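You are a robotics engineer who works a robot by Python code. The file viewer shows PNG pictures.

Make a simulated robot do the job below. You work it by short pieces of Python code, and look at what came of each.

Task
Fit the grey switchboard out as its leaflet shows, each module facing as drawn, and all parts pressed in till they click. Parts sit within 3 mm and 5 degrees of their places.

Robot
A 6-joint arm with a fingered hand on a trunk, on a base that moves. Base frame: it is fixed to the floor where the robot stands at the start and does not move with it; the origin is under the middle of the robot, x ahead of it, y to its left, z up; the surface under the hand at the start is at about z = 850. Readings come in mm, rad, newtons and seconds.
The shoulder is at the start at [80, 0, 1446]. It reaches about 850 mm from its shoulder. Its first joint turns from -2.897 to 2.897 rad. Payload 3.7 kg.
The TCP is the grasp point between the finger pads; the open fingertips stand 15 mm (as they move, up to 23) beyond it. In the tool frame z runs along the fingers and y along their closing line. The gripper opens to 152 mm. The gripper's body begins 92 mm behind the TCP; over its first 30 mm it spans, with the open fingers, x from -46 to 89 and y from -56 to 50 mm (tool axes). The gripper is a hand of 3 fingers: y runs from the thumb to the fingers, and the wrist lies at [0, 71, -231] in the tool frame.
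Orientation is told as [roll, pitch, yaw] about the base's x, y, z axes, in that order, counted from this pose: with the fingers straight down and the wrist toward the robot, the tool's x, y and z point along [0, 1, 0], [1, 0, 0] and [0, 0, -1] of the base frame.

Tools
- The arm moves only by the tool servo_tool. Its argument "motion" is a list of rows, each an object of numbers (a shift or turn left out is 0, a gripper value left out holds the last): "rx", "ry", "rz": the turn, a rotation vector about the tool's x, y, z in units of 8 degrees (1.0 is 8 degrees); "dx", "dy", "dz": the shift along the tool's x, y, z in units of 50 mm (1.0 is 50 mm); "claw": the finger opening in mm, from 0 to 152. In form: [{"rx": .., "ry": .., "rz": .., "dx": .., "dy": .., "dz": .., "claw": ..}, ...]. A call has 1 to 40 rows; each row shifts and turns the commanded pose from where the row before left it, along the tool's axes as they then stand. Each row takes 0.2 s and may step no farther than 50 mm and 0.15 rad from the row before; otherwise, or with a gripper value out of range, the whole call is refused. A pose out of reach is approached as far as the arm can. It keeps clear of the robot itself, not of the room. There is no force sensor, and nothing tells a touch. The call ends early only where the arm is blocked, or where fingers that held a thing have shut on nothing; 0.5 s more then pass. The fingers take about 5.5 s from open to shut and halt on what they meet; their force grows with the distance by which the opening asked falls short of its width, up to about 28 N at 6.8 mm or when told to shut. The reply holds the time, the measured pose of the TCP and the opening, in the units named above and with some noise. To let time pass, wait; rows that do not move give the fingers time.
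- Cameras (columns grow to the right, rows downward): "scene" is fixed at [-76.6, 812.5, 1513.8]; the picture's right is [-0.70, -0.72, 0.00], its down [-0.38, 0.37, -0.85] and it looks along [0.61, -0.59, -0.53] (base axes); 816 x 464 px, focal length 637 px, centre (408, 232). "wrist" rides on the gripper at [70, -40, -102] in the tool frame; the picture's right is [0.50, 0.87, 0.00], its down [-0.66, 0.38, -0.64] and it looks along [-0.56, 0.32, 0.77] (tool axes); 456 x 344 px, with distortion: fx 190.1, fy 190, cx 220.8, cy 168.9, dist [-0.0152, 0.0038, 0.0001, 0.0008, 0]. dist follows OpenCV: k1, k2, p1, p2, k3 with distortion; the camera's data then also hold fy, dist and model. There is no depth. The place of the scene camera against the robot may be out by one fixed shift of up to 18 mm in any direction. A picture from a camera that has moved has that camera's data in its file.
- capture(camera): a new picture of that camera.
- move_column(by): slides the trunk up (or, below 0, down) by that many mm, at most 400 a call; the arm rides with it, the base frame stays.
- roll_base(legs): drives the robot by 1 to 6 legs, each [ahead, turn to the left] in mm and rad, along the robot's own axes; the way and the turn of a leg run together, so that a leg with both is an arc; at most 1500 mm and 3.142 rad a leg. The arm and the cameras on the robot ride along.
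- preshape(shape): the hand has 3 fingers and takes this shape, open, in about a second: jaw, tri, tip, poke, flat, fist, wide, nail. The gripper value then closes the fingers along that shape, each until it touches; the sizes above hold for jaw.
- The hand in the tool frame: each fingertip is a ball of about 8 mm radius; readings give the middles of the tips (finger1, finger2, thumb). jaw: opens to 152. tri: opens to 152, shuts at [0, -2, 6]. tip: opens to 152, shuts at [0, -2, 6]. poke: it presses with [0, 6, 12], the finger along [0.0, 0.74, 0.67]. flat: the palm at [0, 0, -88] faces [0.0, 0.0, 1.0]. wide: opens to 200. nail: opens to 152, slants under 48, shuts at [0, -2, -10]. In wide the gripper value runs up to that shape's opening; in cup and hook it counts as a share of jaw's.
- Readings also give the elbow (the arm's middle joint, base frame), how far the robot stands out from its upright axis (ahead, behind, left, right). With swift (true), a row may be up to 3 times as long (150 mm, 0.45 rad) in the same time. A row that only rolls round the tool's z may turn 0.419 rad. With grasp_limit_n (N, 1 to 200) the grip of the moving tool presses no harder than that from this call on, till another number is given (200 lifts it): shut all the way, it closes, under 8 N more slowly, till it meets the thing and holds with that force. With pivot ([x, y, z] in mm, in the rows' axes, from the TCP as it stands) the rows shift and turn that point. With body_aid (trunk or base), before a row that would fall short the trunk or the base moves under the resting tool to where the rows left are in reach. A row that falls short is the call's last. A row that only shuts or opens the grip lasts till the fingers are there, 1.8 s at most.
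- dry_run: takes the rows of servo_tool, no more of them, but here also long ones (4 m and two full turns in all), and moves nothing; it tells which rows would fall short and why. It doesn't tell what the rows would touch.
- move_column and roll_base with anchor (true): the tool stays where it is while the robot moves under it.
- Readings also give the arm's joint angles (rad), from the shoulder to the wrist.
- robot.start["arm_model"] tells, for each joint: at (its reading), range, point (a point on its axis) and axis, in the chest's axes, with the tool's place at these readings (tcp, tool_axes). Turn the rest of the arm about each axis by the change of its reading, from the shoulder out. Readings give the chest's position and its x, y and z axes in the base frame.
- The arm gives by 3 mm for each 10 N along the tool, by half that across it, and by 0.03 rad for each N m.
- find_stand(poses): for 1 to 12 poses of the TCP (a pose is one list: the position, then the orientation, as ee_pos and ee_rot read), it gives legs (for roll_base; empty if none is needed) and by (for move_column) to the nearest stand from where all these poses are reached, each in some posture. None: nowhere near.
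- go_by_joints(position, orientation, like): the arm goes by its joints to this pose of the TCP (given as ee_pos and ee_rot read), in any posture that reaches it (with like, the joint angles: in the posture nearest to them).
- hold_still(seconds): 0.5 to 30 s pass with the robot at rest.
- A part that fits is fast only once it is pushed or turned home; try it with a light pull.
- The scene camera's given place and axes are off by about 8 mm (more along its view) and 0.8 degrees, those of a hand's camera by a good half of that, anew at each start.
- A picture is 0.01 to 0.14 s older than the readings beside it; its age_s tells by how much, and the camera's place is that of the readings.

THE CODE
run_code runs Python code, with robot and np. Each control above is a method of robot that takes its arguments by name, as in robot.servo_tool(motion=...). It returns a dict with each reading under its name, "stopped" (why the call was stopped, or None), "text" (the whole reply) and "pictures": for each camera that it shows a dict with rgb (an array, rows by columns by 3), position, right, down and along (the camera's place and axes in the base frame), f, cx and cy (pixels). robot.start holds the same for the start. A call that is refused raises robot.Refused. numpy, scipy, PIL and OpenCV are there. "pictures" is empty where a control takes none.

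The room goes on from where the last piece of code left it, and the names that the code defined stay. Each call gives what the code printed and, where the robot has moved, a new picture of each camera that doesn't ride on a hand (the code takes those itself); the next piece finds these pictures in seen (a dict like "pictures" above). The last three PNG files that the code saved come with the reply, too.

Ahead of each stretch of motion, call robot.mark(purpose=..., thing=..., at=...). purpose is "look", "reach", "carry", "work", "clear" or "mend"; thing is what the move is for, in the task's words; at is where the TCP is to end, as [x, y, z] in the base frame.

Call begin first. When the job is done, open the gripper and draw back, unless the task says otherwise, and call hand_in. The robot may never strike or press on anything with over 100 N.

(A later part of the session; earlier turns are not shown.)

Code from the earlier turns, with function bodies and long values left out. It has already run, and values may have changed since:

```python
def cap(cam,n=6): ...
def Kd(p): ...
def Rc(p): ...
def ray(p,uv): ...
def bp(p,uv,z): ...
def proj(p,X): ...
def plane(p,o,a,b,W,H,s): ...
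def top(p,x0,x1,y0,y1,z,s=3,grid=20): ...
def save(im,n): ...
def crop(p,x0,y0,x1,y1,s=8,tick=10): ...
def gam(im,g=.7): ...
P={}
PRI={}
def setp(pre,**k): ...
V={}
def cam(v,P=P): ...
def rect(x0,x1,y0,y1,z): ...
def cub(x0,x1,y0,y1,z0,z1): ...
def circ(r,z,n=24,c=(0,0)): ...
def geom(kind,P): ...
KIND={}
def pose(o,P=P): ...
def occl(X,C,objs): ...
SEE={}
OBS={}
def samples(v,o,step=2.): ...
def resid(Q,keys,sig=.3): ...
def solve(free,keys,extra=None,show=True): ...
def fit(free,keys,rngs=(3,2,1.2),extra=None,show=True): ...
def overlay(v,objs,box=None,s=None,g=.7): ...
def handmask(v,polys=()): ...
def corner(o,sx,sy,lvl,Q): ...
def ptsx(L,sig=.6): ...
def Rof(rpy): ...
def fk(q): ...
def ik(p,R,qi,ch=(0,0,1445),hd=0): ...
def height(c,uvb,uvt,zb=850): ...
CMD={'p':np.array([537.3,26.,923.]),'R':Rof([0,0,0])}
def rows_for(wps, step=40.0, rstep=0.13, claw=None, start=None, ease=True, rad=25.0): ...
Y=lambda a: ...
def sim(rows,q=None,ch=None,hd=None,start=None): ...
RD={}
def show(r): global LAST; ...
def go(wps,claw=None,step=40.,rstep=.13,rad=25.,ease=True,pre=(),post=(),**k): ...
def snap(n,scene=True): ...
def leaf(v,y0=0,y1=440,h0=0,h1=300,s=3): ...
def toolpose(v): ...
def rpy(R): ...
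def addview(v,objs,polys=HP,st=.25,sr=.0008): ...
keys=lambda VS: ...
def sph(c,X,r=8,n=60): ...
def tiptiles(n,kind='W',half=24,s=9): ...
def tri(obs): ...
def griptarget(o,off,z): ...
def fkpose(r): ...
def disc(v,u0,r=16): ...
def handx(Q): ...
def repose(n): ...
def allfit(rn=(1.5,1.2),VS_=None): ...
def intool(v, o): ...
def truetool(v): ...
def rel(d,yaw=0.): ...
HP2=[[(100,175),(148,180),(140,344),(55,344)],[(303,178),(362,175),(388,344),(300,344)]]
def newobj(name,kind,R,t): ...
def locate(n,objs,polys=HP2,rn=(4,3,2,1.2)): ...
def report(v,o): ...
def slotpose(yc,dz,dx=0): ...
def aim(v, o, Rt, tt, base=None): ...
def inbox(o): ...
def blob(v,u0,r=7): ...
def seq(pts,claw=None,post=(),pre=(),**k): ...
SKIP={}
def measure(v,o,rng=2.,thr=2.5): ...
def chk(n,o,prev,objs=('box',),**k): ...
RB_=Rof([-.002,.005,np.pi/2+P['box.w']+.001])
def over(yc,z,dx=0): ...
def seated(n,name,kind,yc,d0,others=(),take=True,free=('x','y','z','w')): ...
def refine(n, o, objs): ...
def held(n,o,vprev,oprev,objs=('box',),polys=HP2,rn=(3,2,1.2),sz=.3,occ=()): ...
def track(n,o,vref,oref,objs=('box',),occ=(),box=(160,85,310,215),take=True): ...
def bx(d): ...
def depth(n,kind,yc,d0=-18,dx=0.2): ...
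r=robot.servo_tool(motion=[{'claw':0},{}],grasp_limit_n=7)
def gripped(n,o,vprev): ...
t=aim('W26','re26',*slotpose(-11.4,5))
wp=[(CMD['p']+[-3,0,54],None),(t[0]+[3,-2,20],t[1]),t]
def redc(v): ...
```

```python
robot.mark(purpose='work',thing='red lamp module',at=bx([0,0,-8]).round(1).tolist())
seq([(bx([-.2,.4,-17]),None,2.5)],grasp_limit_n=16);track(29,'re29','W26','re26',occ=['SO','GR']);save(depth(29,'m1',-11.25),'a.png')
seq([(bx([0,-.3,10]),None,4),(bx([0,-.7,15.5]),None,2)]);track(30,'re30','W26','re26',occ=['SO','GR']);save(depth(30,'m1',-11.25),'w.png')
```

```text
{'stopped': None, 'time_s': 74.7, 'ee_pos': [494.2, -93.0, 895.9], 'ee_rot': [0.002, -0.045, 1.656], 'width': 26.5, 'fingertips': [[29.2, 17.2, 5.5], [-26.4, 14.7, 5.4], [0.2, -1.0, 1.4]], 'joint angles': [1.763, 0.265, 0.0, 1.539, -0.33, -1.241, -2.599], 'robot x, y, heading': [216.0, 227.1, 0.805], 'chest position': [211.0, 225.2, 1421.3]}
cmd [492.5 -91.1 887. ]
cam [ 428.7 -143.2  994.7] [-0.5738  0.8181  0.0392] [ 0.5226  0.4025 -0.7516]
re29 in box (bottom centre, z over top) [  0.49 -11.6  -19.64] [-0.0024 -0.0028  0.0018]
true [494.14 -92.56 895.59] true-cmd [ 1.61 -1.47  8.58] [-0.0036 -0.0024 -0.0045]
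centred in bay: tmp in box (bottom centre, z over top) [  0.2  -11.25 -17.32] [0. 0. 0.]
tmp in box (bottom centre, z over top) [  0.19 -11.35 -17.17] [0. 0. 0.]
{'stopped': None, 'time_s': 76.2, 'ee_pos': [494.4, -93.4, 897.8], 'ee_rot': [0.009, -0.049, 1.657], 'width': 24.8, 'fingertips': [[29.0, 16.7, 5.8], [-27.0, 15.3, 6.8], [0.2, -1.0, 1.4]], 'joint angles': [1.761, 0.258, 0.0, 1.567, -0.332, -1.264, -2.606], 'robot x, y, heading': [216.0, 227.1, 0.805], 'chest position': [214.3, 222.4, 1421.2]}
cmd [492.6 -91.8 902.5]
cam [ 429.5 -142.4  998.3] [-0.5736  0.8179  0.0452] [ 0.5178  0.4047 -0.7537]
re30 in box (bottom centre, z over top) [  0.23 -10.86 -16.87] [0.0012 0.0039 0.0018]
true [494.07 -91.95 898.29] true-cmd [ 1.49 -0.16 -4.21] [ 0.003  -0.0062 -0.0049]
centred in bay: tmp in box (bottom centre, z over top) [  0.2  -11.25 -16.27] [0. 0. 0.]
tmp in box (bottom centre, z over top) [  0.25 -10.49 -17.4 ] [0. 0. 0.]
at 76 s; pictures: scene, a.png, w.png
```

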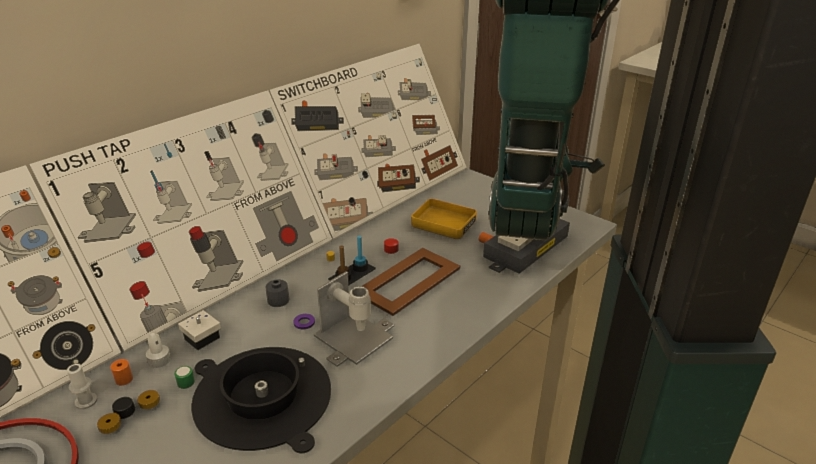

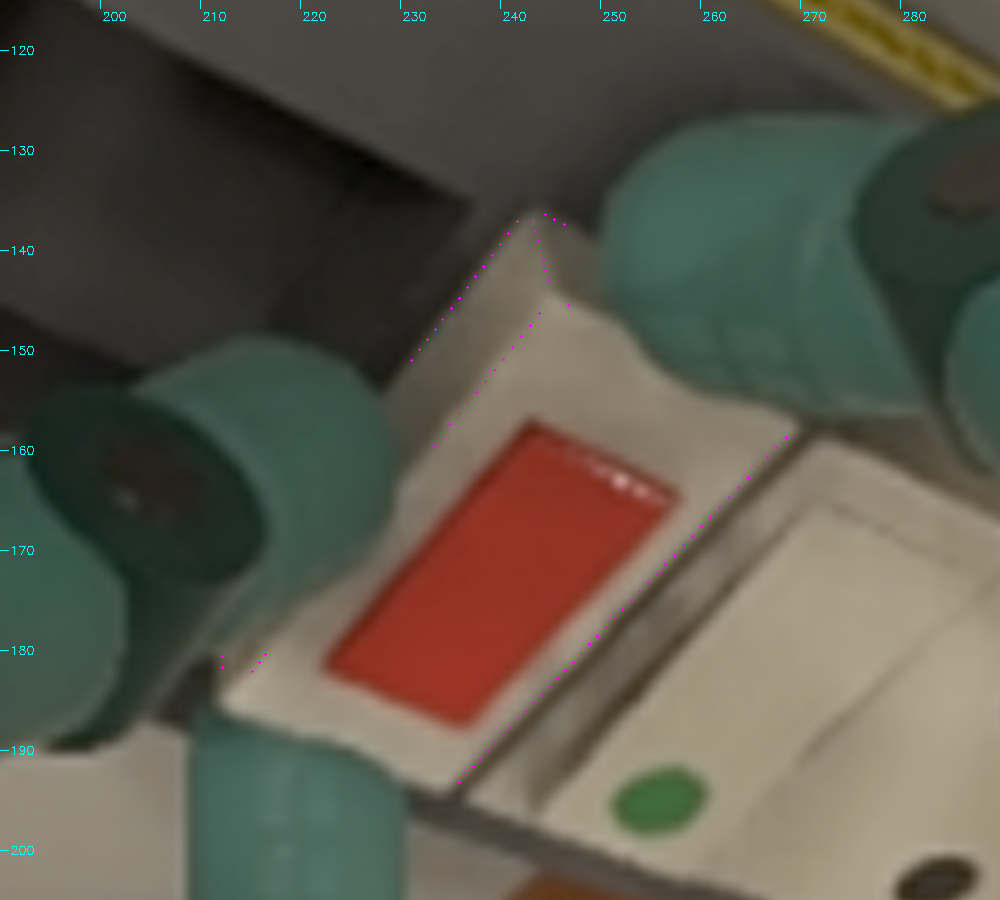

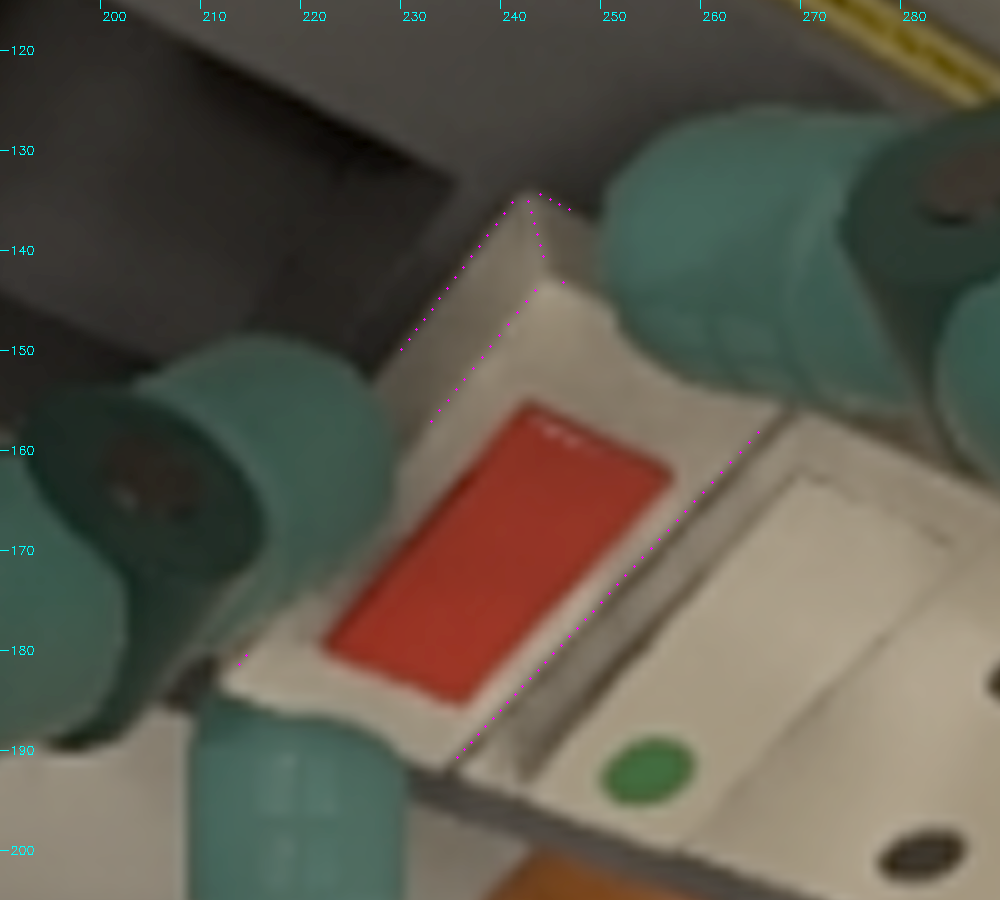

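```python
robot.mark(purpose='work',thing='red lamp module',at=over(-13,910).round(1).tolist())
p=CMD['p'].copy()
seq([(p-[0,0,3],None)],post=[{'claw':62}])
seq([(p+[0,0,14],None,10),(over(-13,922),RB_,10),(over(-13,921),None,10,0),(over(-13,919),None,1)],grasp_limit_n=20)
def levels(n,take=True,names=(('SO','m2',45.2),('GR','m1',11.3),('RE','m1',-11.25)),box=(150,80,330,215)):
    if take: snap(n,False)
    v='W%d'%n;repose(n);addview(v,['box']+[a[0] for a in names],HP2,st=.8,sr=.001)
    for o,k,yc in names:
        if o not in KIND: newobj(o,k,*slotpose(yc,-17.5));SKIP[o]=list(range(12,24))
    fit([v+'.'],[(v,'box')],(4,3,2,1.2),show=False)
    for o,k,yc in names:
        z=P[o+'.z'];newobj(o,k,*slotpose(yc,0,.2));P[o+'.z']=z
        SKIP[o]=[0,2,4,6]+list(range(8,24))
        try: fit([o+'.z'],[(v,o)],(2.5,2,1.2),show=False);print(len(OBS[(v,o)][0]),end=' ');inbox(o)
        except Exception as e: print(o,'not seen')
        SKIP[o]=list(range(12,24))
    p,R=truetool(v);print('true',p.round(2),'true-cmd',(p-RD[n][1]).round(2));return overlay(v,SEE[v],box,1260/(box[2]-box[0]))
save(levels(31),'a.png')
seq([(over(-13,912),None,4),(over(-13,898.5),None,2.5)]);save(levels(32),'w.png')
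```

```text
{'stopped': None, 'time_s': 78.4, 'ee_pos': [495.8, -93.0, 898.8], 'ee_rot': [0.008, -0.047, 1.657], 'width': 63.2, 'fingertips': [[35.1, 20.2, 5.8], [-35.9, 19.8, 6.9], [-0.4, -38.7, 5.8]], 'joint angles': [1.759, 0.264, 0.0, 1.56, -0.333, -1.262, -2.604], 'robot x, y, heading': [216.0, 227.1, 0.805], 'chest position': [213.6, 223.2, 1421.5]}
cmd [492.6 -91.8 899.5]
{'stopped': None, 'time_s': 80.3, 'ee_pos': [494.1, -77.8, 918.8], 'ee_rot': [-0.003, 0.004, 1.638], 'width': 40.1, 'fingertips': [[24.7, 13.9, 5.6], [-25.4, 15.0, 5.4], [0.1, -27.3, 6.3]], 'joint angles': [1.726, 0.204, 0.0, 1.71, -0.372, -1.318, -2.578], 'robot x, y, heading': [216.0, 227.1, 0.805], 'chest position': [213.5, 223.3, 1421.5]}
cmd [491.  -76.9 919.9]
cam [ 425.78 -123.04 1021.02] [-0.55871  0.82936 -0.00245] [ 0.53574  0.35858 -0.7644 ]
18 SO in box (bottom centre, z over top) [  0.2   45.2  -18.42] [0. 0. 0.]
12 GR in box (bottom centre, z over top) [  0.2   11.3  -17.09] [0. 0. 0.]
34 RE in box (bottom centre, z over top) [  0.2  -11.25 -16.61] [0. 0. 0.]
true [493.16 -77.42 919.15] true-cmd [ 2.2  -0.56 -0.75]
{'stopped': None, 'time_s': 83.7, 'ee_pos': [491.6, -78.3, 911.4], 'ee_rot': [-0.009, 0.01, 1.64], 'width': 0.0, 'fingertips': [[7.1, 3.5, 5.9], [-7.1, 3.9, 5.9], [0.3, -7.8, 5.8]], 'joint angles': [1.728, 0.202, 0.0, 1.674, -0.374, -1.278, -2.564], 'robot x, y, heading': [216.0, 227.1, 0.805], 'chest position': [209.2, 226.1, 1421.9]}
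cmd [491.  -76.9 899.4]
cam [ 425.3 -122.  1012.6] [-0.558   0.8297 -0.0117] [ 0.542   0.3538 -0.7623]
33 SO in box (bottom centre, z over top) [  0.2   45.2  -18.57] [0. 0. 0.]
15 GR in box (bottom centre, z over top) [  0.2   11.3  -17.34] [0. 0. 0.]
13 RE in box (bottom centre, z over top) [  0.2  -11.25 -20.55] [0. 0. 0.]
true [492.56 -77.77 911.31] true-cmd [ 1.6  -0.92 11.91]
at 84 s; pictures: scene, a.png, w.png
```

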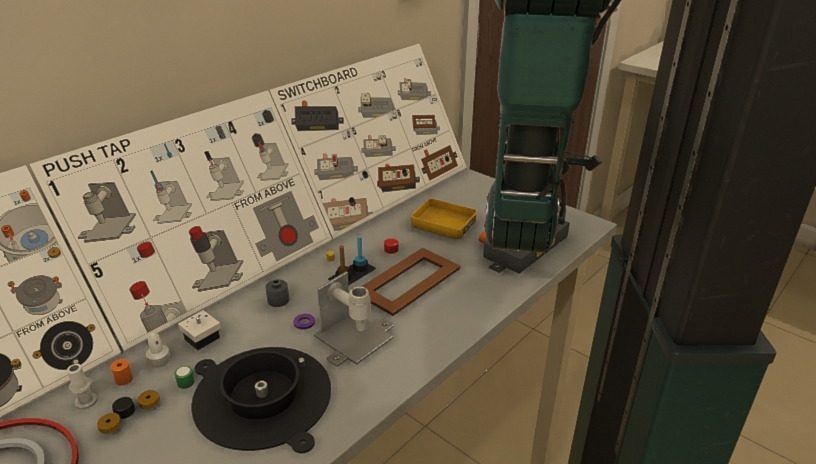

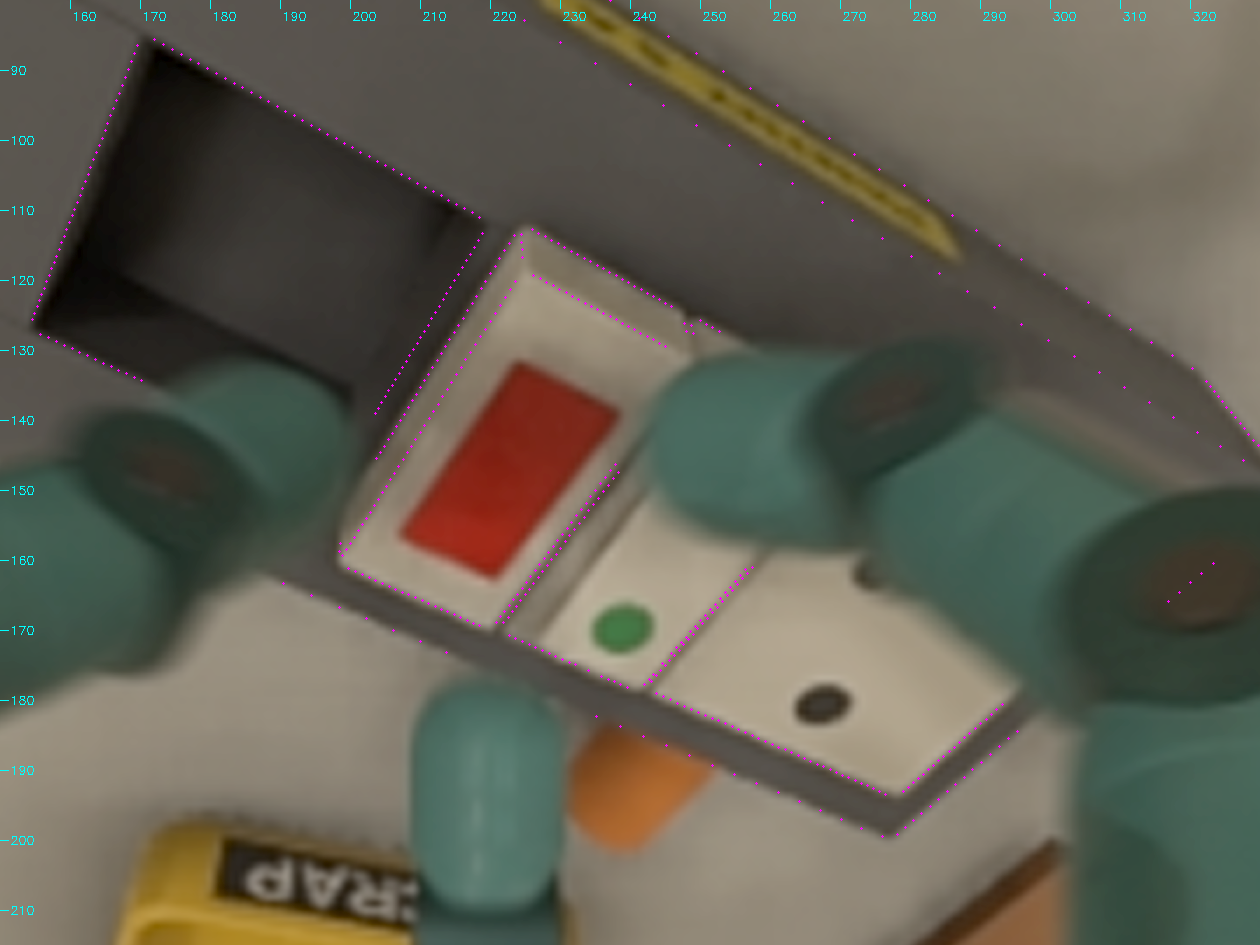

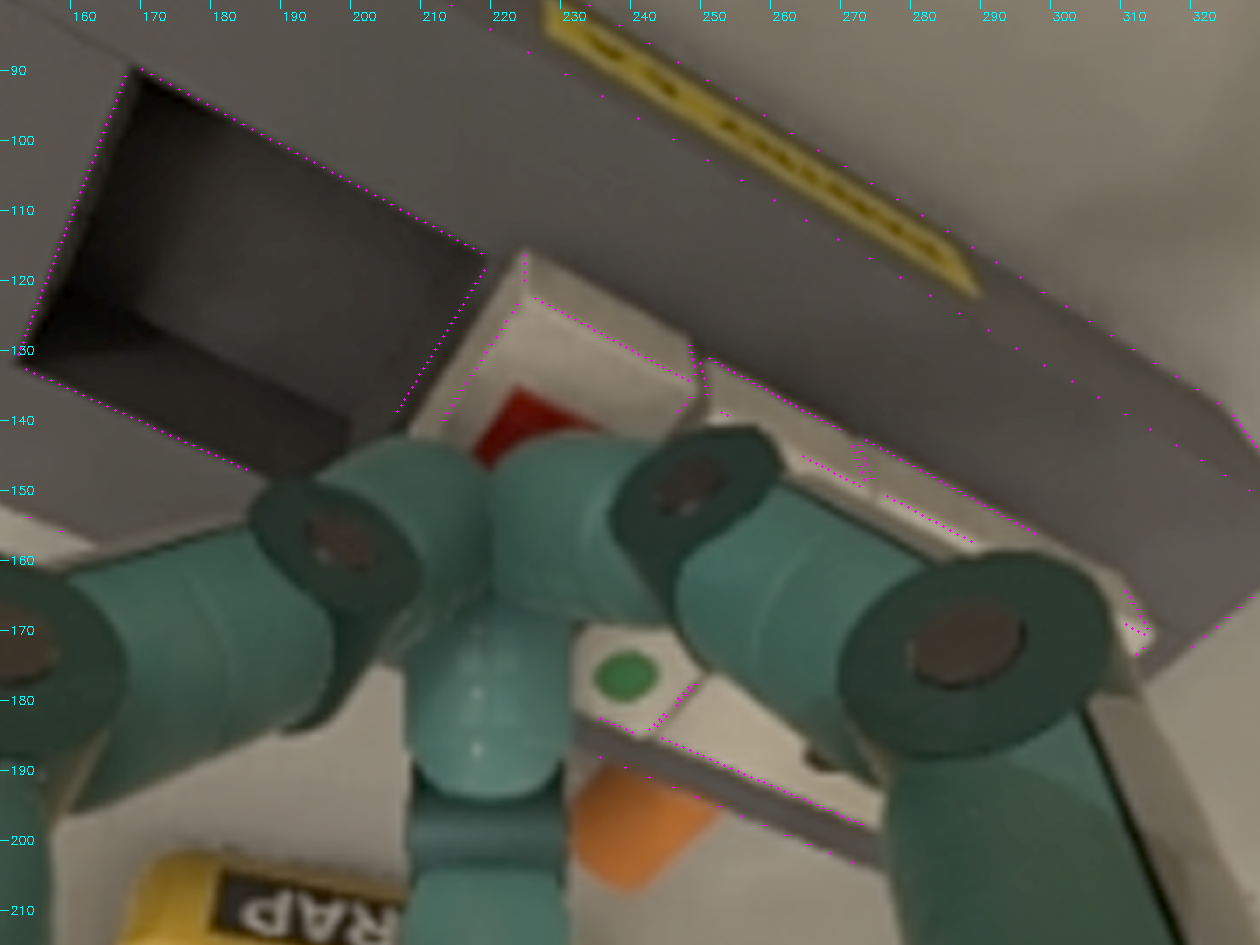

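```python
robot.mark(purpose='work',thing='green-dot switch module',at=over(9,910,-10).round(1).tolist())
seq([(over(-13,917),None,7),(over(-5,920,-5),None,12),(over(9,918,-11),None,9)]);save(levels(33),'a.png')
seq([(over(9,912,-10.5),None,4),(over(9,898,-10),None,2.5)]);save(levels(34),'w.png')
```

```text
{'stopped': None, 'time_s': 85.4, 'ee_pos': [480.3, -56.8, 918.8], 'ee_rot': [-0.004, 0.002, 1.638], 'width': 0.0, 'fingertips': [[7.1, 3.5, 5.9], [-7.1, 3.9, 5.9], [0.4, -8.3, 5.7]], 'joint angles': [1.717, 0.133, 0.0, 1.808, -0.375, -1.344, -2.578], 'robot x, y, heading': [216.0, 227.1, 0.805], 'chest position': [212.8, 223.2, 1421.0]}
cmd [478.5 -55.7 918.9]
cam [ 412.8 -100.3 1020.8] [-0.5581  0.8297 -0.0045] [ 0.538   0.3577 -0.7632]
14 SO in box (bottom centre, z over top) [  0.2   45.2  -18.51] [0. 0. 0.]
20 GR in box (bottom centre, z over top) [  0.2   11.3  -17.13] [0. 0. 0.]
13 RE in box (bottom centre, z over top) [  0.2  -11.25 -20.26] [0. 0. 0.]
true [480.48 -55.6  919.37] true-cmd [2.02 0.06 0.47]
{'stopped': None, 'time_s': 87.1, 'ee_pos': [479.9, -57.1, 911.3], 'ee_rot': [-0.009, 0.009, 1.642], 'width': 1.8, 'fingertips': [[7.1, 3.5, 5.9], [-6.8, 4.3, 4.9], [0.4, -8.3, 5.7]], 'joint angles': [1.717, 0.133, 0.0, 1.768, -0.377, -1.302, -2.564], 'robot x, y, heading': [216.0, 227.1, 0.805], 'chest position': [210.5, 226.2, 1421.4]}
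cmd [479.5 -55.6 898.9]
cam [ 413.8 -100.9 1012.5] [-0.5602  0.8282 -0.0108] [ 0.5396  0.3552 -0.7633]
12 SO in box (bottom centre, z over top) [  0.2  45.2 -18.6] [0. 0. 0.]
18 GR in box (bottom centre, z over top) [  0.2   11.3  -19.31] [0. 0. 0.]
13 RE in box (bottom centre, z over top) [  0.2  -11.25 -20.27] [0. 0. 0.]
true [481.18 -56.25 911.1 ] true-cmd [ 1.71 -0.66 12.2 ]
at 87 s; pictures: scene, a.png, w.png
```

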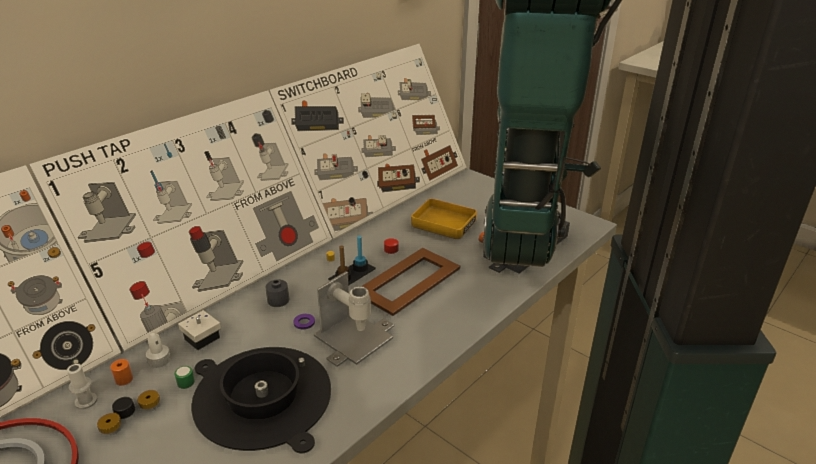

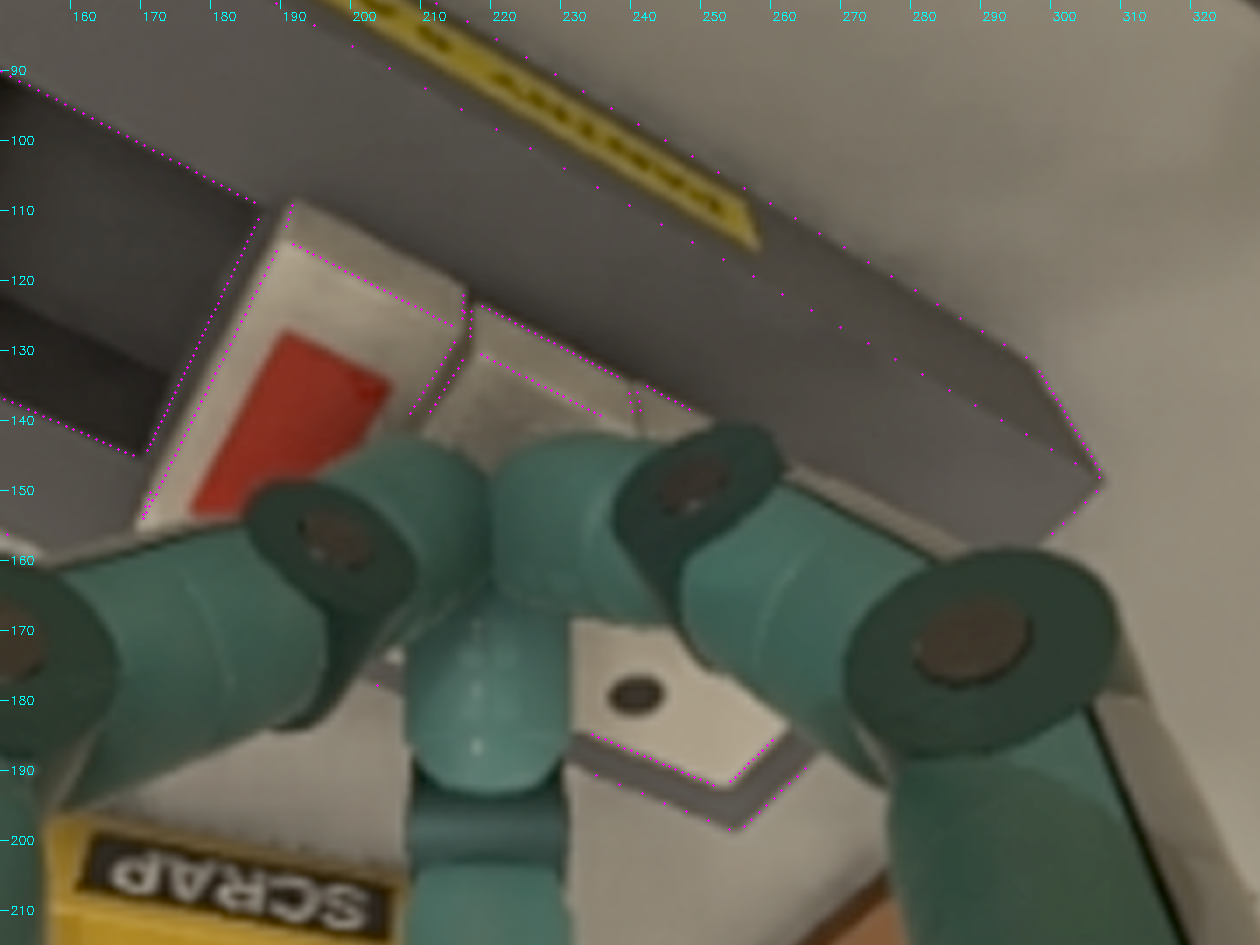

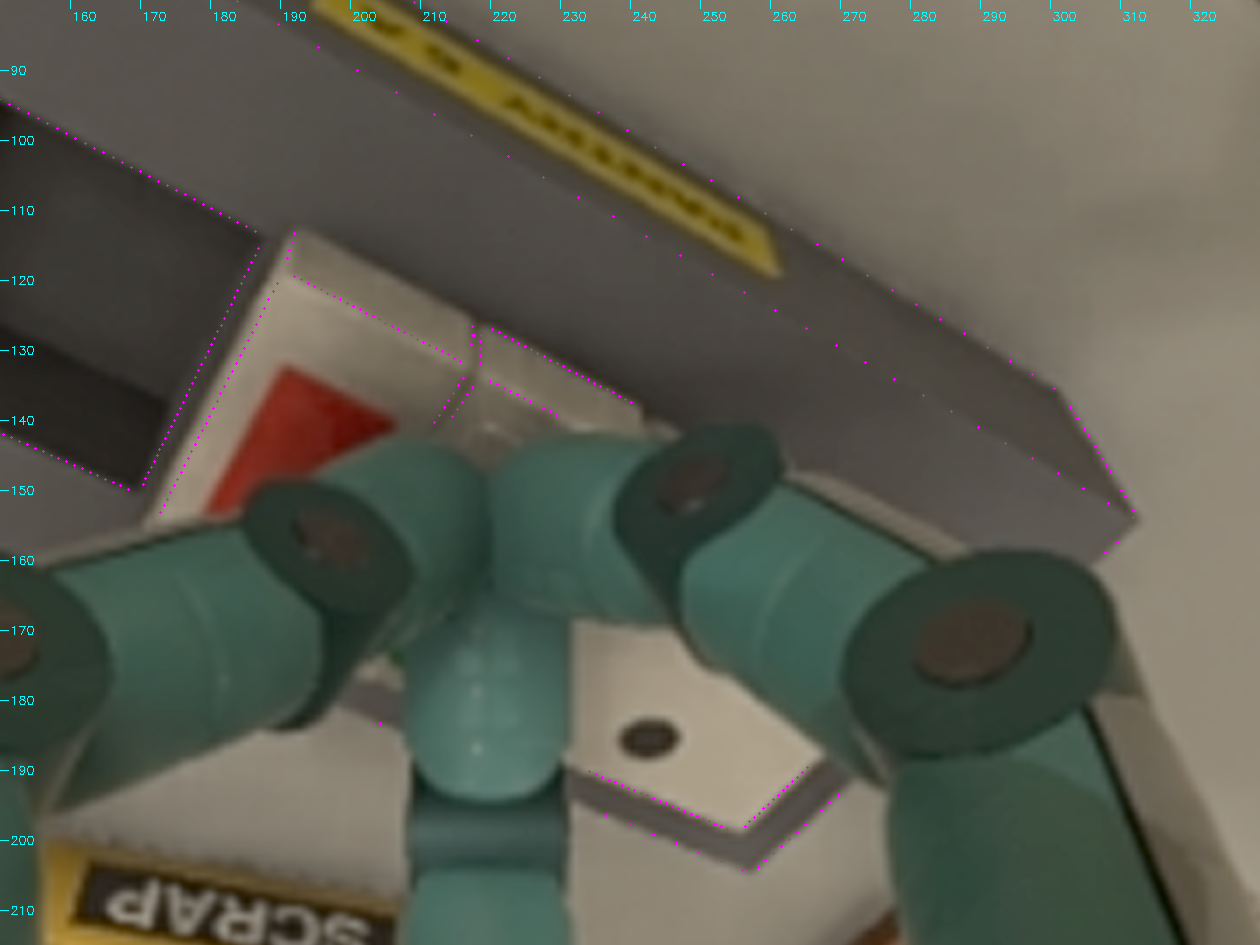

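```python
print('tap top',height(cam('S2'),(360,331),(359,293)),height(cam('S2'),(321,333),(317,288)))
g,R=griptarget('di',10,884.5);Rg=Rof([-.001,.004,np.pi/2+P['di.w']+.004])
wp=[(CMD['p']+[0,0,36],None),((590,200,962),Rg),((645,380,955),Rg),(g+[0,0,42],Rg),(g+[0,0,28],Rg)]
o=sim(rows_for(wp+[(g,Rg)])[0])[0];print(o);print(robot.dry_run(motion=rows_for(wp+[(g,Rg)])[0])['text'])
save(top(cam('S2'),480,800,250,760,850,3,20),'a.png')
```

```text
tap top (array([523., 321., 850.]), array([522., 320., 924.])) (array([562., 368., 850.]), array([562., 368., 937.]))
[(0, 1.8, -1.34), (0, 1.9, -1.44), (0, 1.96, -1.51), (0, 2.0, -1.58), (0, 2.03, -1.65), (0, 2.04, -1.73), (0, 2.03, -1.81), (0, 2.0, -1.88), (0, 1.96, -1.95), (0, 1.91, -2.0), (9, 1.83, -2.01), (17, 1.73, -2.01), (23, 1.6, -2.01), (21, 1.45, -2.01), (14, 1.28, -2.01), (1, 1.11, -2.01), (0, 0.89, -1.89), (0, 0.77, -1.82)]
would fall short: row 11, 12, 13, 14, 15, 16 (row 11: joint 5 at its end (1 is at the shoulder); short by 28.0 mm and 0.0 rad; another posture of the arm reaches the last pose; with body_aid the robot looks for a place from which the rows are in reach)
fingertips at the last pose, as now bent (base frame): [[678.0, 498.0, 881.0], [692.0, 499.0, 882.0], [686.0, 487.0, 881.0]]
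at 87 s; pictures: scene, a.png
```

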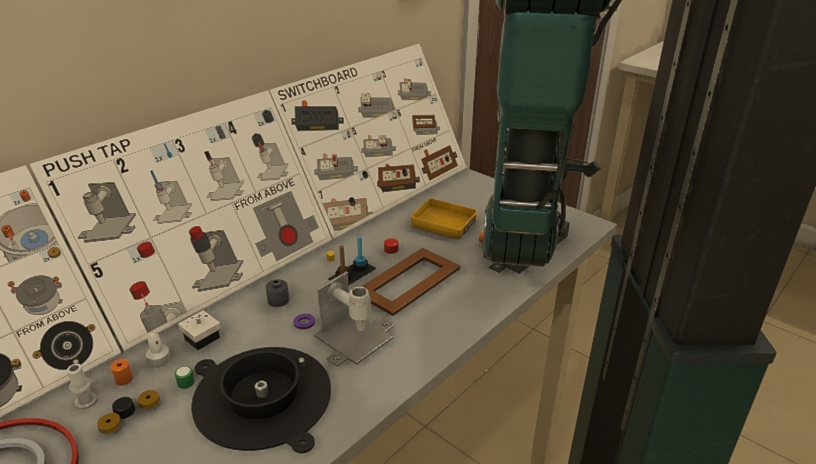

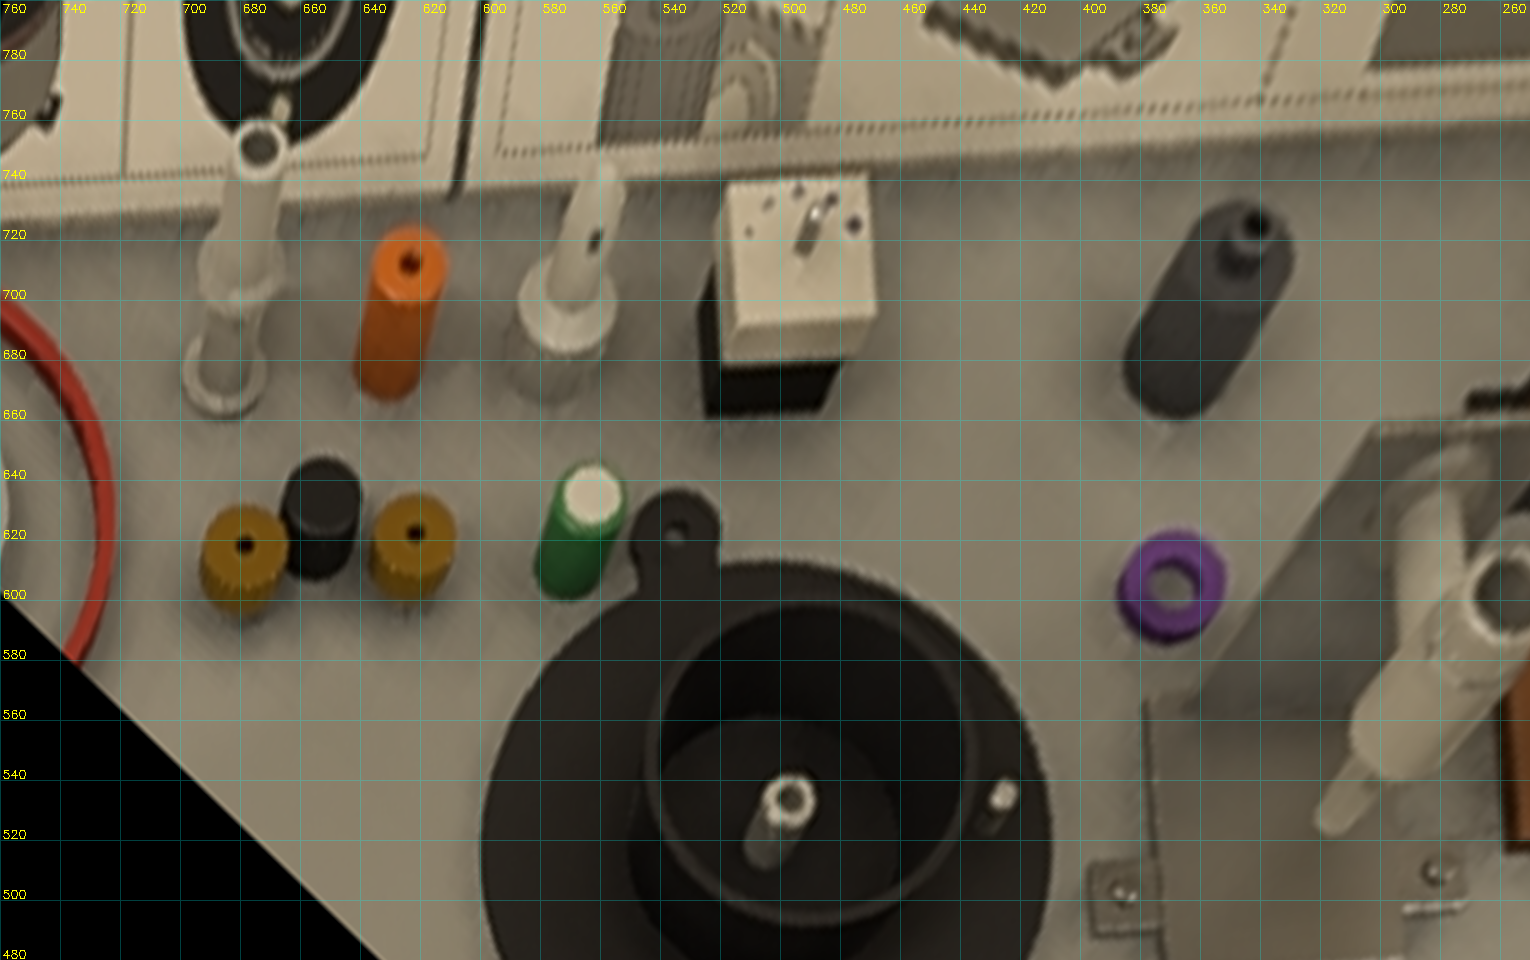

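```python
for a,b,c in((.25,.45,.12),(.3,.5,.2),(.2,.35,.1)):
    wp=[(CMD['p']+[0,0,36],None),((595,200,960),Y(1.63+a)),((660,385,950),Y(1.63+b)),(g+[0,-4,42],Y(1.63+c)),(g+[0,0,30],Rg)]
    rows=rows_for(wp+[(g,Rg)])[0];print([x[2] for x in sim(rows)[0]]);print(robot.dry_run(motion=rows)['text'][:100])
```

```text
[-1.34, -1.43, -1.48, -1.54, -1.59, -1.65, -1.71, -1.76, -1.8, -1.82, -1.83, -1.84, -1.84, -1.87, -1.92, -1.93, -1.9, -1.82]
every row is in reach
fingertips at the last pose, as now bent (base frame): [[679.0, 498.0, 880.0],
[-1.34, -1.43, -1.48, -1.52, -1.57, -1.63, -1.68, -1.73, -1.76, -1.79, -1.8, -1.81, -1.81, -1.83, -1.87, -1.9, -1.91, -1.89, -1.82]
every row is in reach
fingertips at the last pose, as now bent (base frame): [[679.0, 498.0, 880.0],
[-1.34, -1.43, -1.49, -1.54, -1.6, -1.66, -1.72, -1.78, -1.82, -1.85, -1.87, -1.89, -1.89, -1.91, -1.94, -1.94, -1.9, -1.82]
every row is in reach
fingertips at the last pose, as now bent (base frame): [[678.0, 498.0, 881.0],
at 87 s; pictures: scene
```

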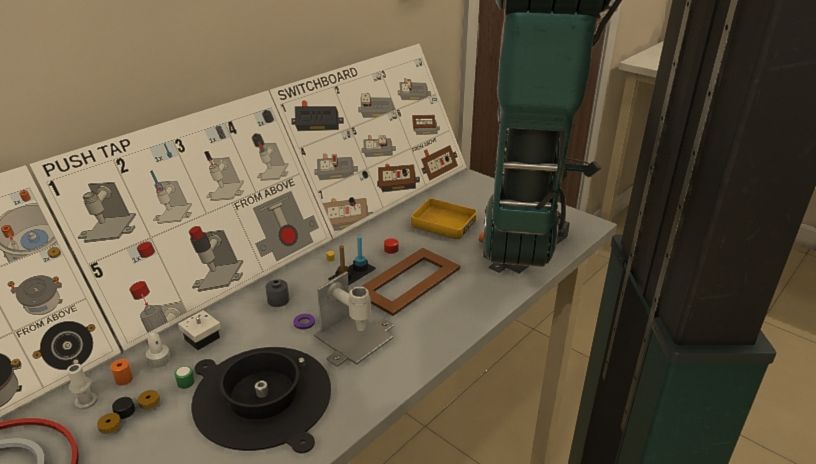

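```python
wp=[(CMD['p']+[0,0,40],None),((610,200,972),Y(1.63+.3)),((670,385,964),Y(1.63+.45)),(g+[0,-4,44],Y(1.63+.12)),(g+[0,0,30],Rg)]
rows,end=rows_for(wp,step=36);o=sim(rows)[0];print([x[2] for x in o])
for r_ in rows[2:]: r_['claw']=68.
def run(rows,end,**k):
    r=robot.servo_tool(motion=rows,**k);CMD.update(end);show(r);print('cmd',CMD['p'].round(1),[l for l in r['text'].split('\n') if 'reach' in l or 'block' in l])
if min(x[2] for x in o)>-1.97:
    robot.mark(purpose='reach',thing='dimmer module',at=g.round(1).tolist())
    run(rows,end,grasp_limit_n=200);snap(35)
    repose(35);addview('W35',['di']);fit(['di.'],[('W35','di')],(5,4,3,2,1.2));R_,t_=refine(35,'di',[]);save(overlay('W35',['di']),'a.png')
    addview('S35',['box','SO','GR','RE']);save(gam(crop(V['S35'],480,200,575,275,13)),'b.png')
```

```text
[-1.33, -1.43, -1.48, -1.52, -1.57, -1.62, -1.66, -1.71, -1.75, -1.78, -1.81, -1.83, -1.84, -1.85, -1.85, -1.88, -1.91, -1.94, -1.94, -1.93]
{'stopped': None, 'time_s': 91.6, 'ee_pos': [685.8, 494.2, 916.2], 'ee_rot': [-0.006, -0.003, 1.628], 'width': 68.4, 'fingertips': [[37.2, 21.4, 5.9], [-36.7, 21.2, 5.7], [-0.3, -43.5, 6.1]], 'joint angles': [0.202, 0.665, 0.0, 0.937, -0.628, -1.932, -1.152], 'robot x, y, heading': [216.0, 227.1, 0.805], 'chest position': [213.5, 223.0, 1422.0]}
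cmd [680.5 497.3 914.5] []
cam [ 618.4  450.8 1018.3] [-5.485e-01  8.361e-01  4.000e-04] [ 0.5414  0.3556 -0.762 ]
di.x=678.42(0.06) di.y=506.43(0.10) di.w=0.0667(0.0048)
{('W35', 'di'): (128, 0.1)}
di.x=678.43(0.06) di.y=506.43(0.10) di.w=0.0675(0.0047)
{('W35', 'di'): (127, 0.1)}
true [686.43 495.02 916.51] true-cmd [ 5.94 -2.29  2.01] [-0.004  -0.0071 -0.0067]
di in tool [ 7.67 11.65 66.65] tilt/yaw [-0.003   0.0051  0.0099]
at 92 s; pictures: scene, w.png, a.png, b.png
```

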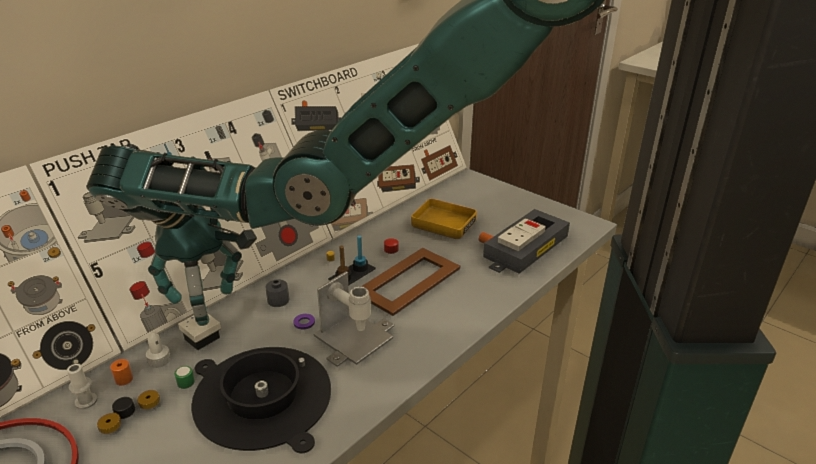

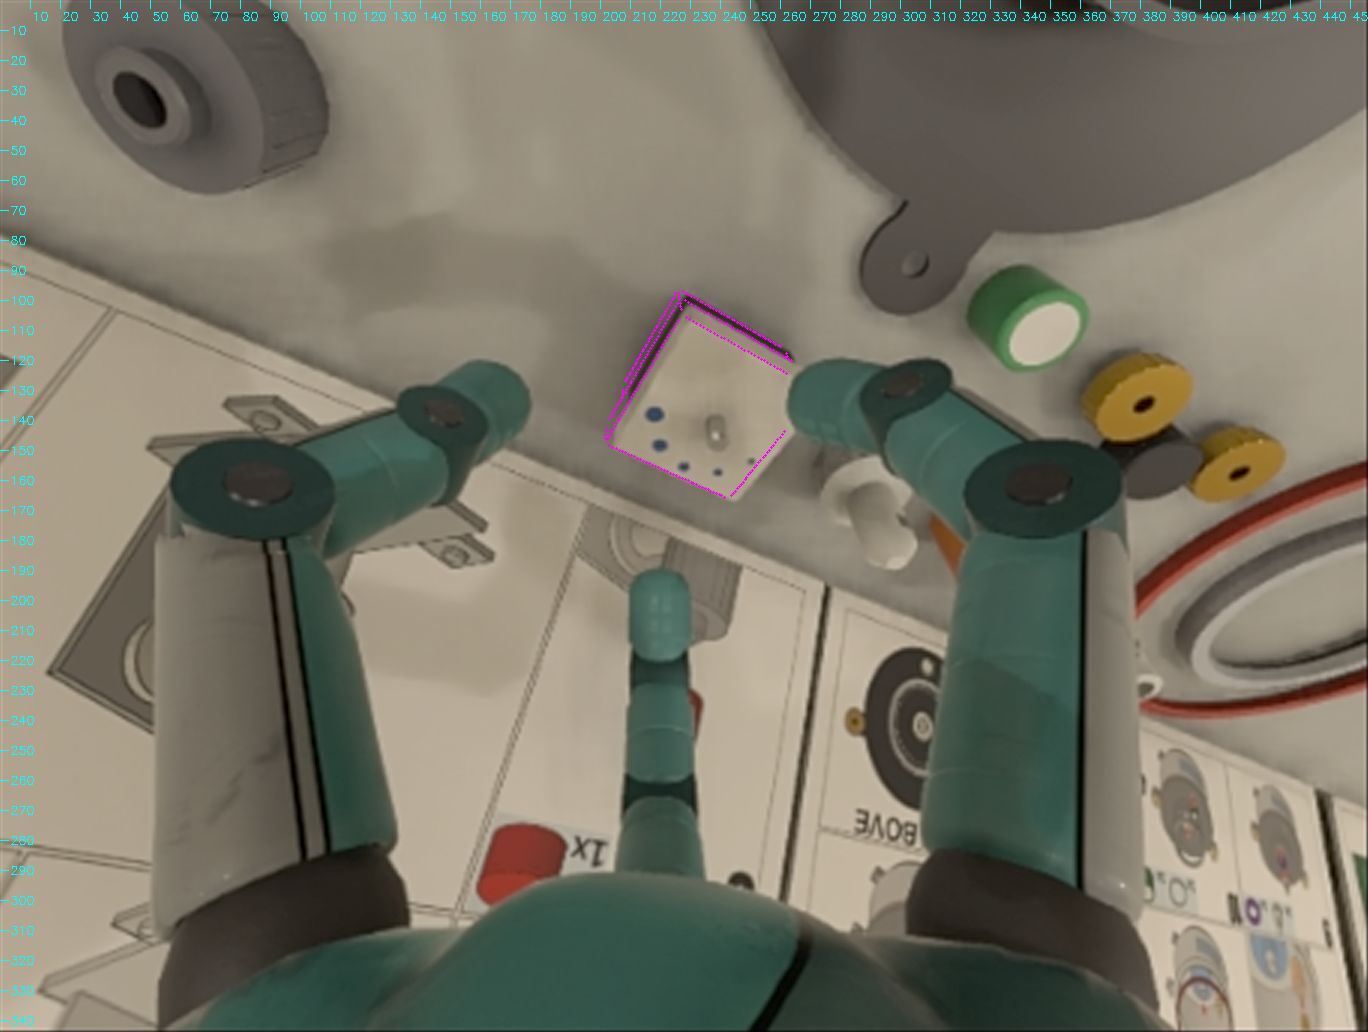

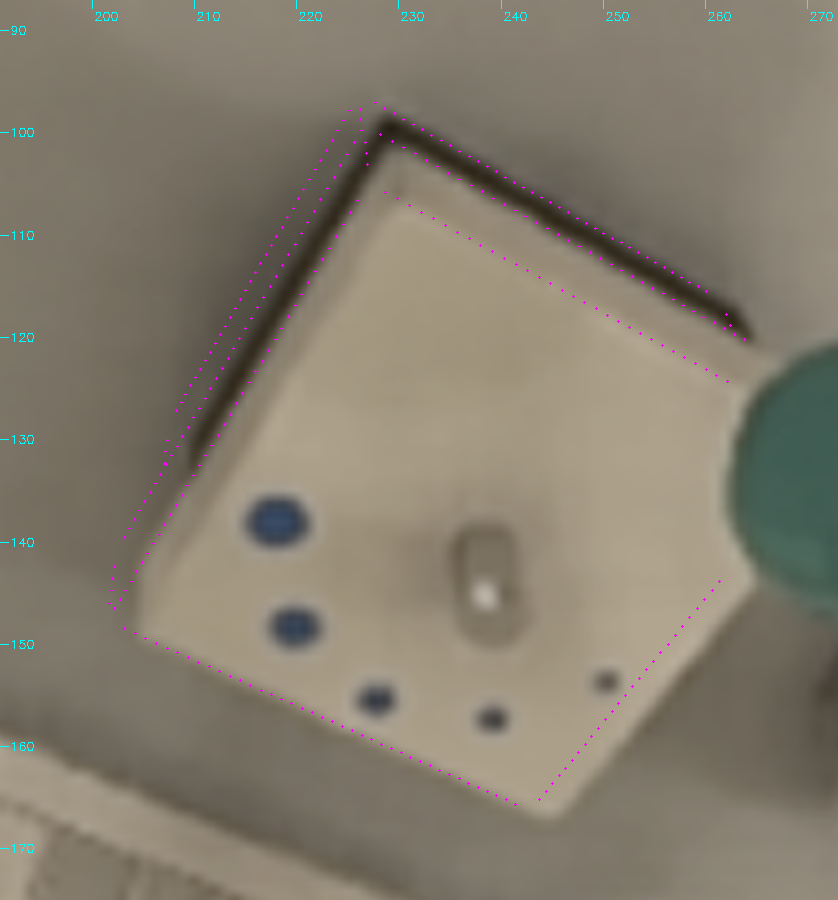

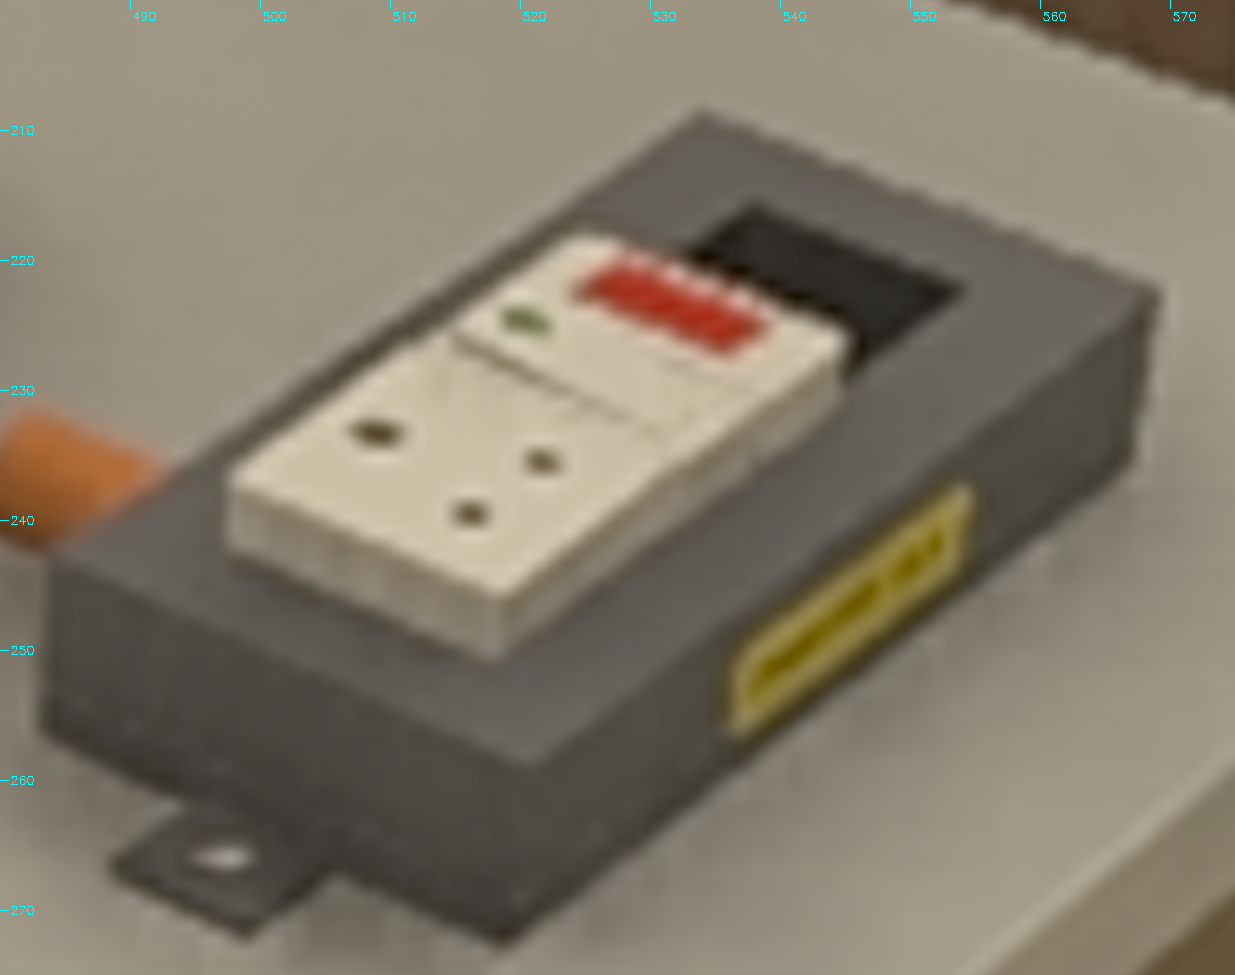

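```python
P['di.y']+=1.8
R_,t_=refine(35,'di',[]);save(overlay('W35',['di']),'a.png')
t=rel([t_[0],t_[1]-9.5,t_[2]-35.0],.008);t0=rel([t_[0],t_[1]-9.5,13],.008)
go([t0,t],step=10,rad=5);snap(36,False);R_,t_=refine(36,'di',[])
```

```text
di.x=678.42(0.06) di.y=508.24(0.06) di.w=0.0678(0.0038)
{('W35', 'di'): (148, 0.1)}
true [686.7  494.29 916.28] true-cmd [ 6.21 -3.03  1.78] [-0.0041 -0.0069 -0.0068]
di in tool [ 7.79 14.2  66.42] tilt/yaw [-0.0029  0.0051  0.0102]
{'stopped': None, 'time_s': 92.9, 'ee_pos': [677.9, 498.4, 885.3], 'ee_rot': [-0.002, -0.002, 1.637], 'width': 68.4, 'fingertips': [[37.2, 21.4, 5.9], [-36.7, 21.2, 5.7], [-0.3, -43.5, 6.1]], 'joint angles': [0.185, 0.667, 0.0, 0.815, -0.602, -1.838, -1.073], 'robot x, y, heading': [216.0, 227.1, 0.805], 'chest position': [213.6, 223.4, 1422.0]}
cmd [672.4 501.4 883.1]
cam [610.9 454.1 986.9] [-0.5568  0.8307  0.0018] [ 0.5373  0.3618 -0.7618]
di.x=678.42(0.05) di.y=508.23(0.06) di.w=0.0659(0.0031)
{('W36', 'di'): (174, 0.1)}
true [678.03 498.79 885.19] true-cmd [ 5.59 -2.6   2.14] [-0.0024 -0.0075 -0.0049]
di in tool [-0.9   9.27 35.36] tilt/yaw [-0.0035  0.0034 -0.0015]
at 93 s; pictures: scene, a.png, w.png
```

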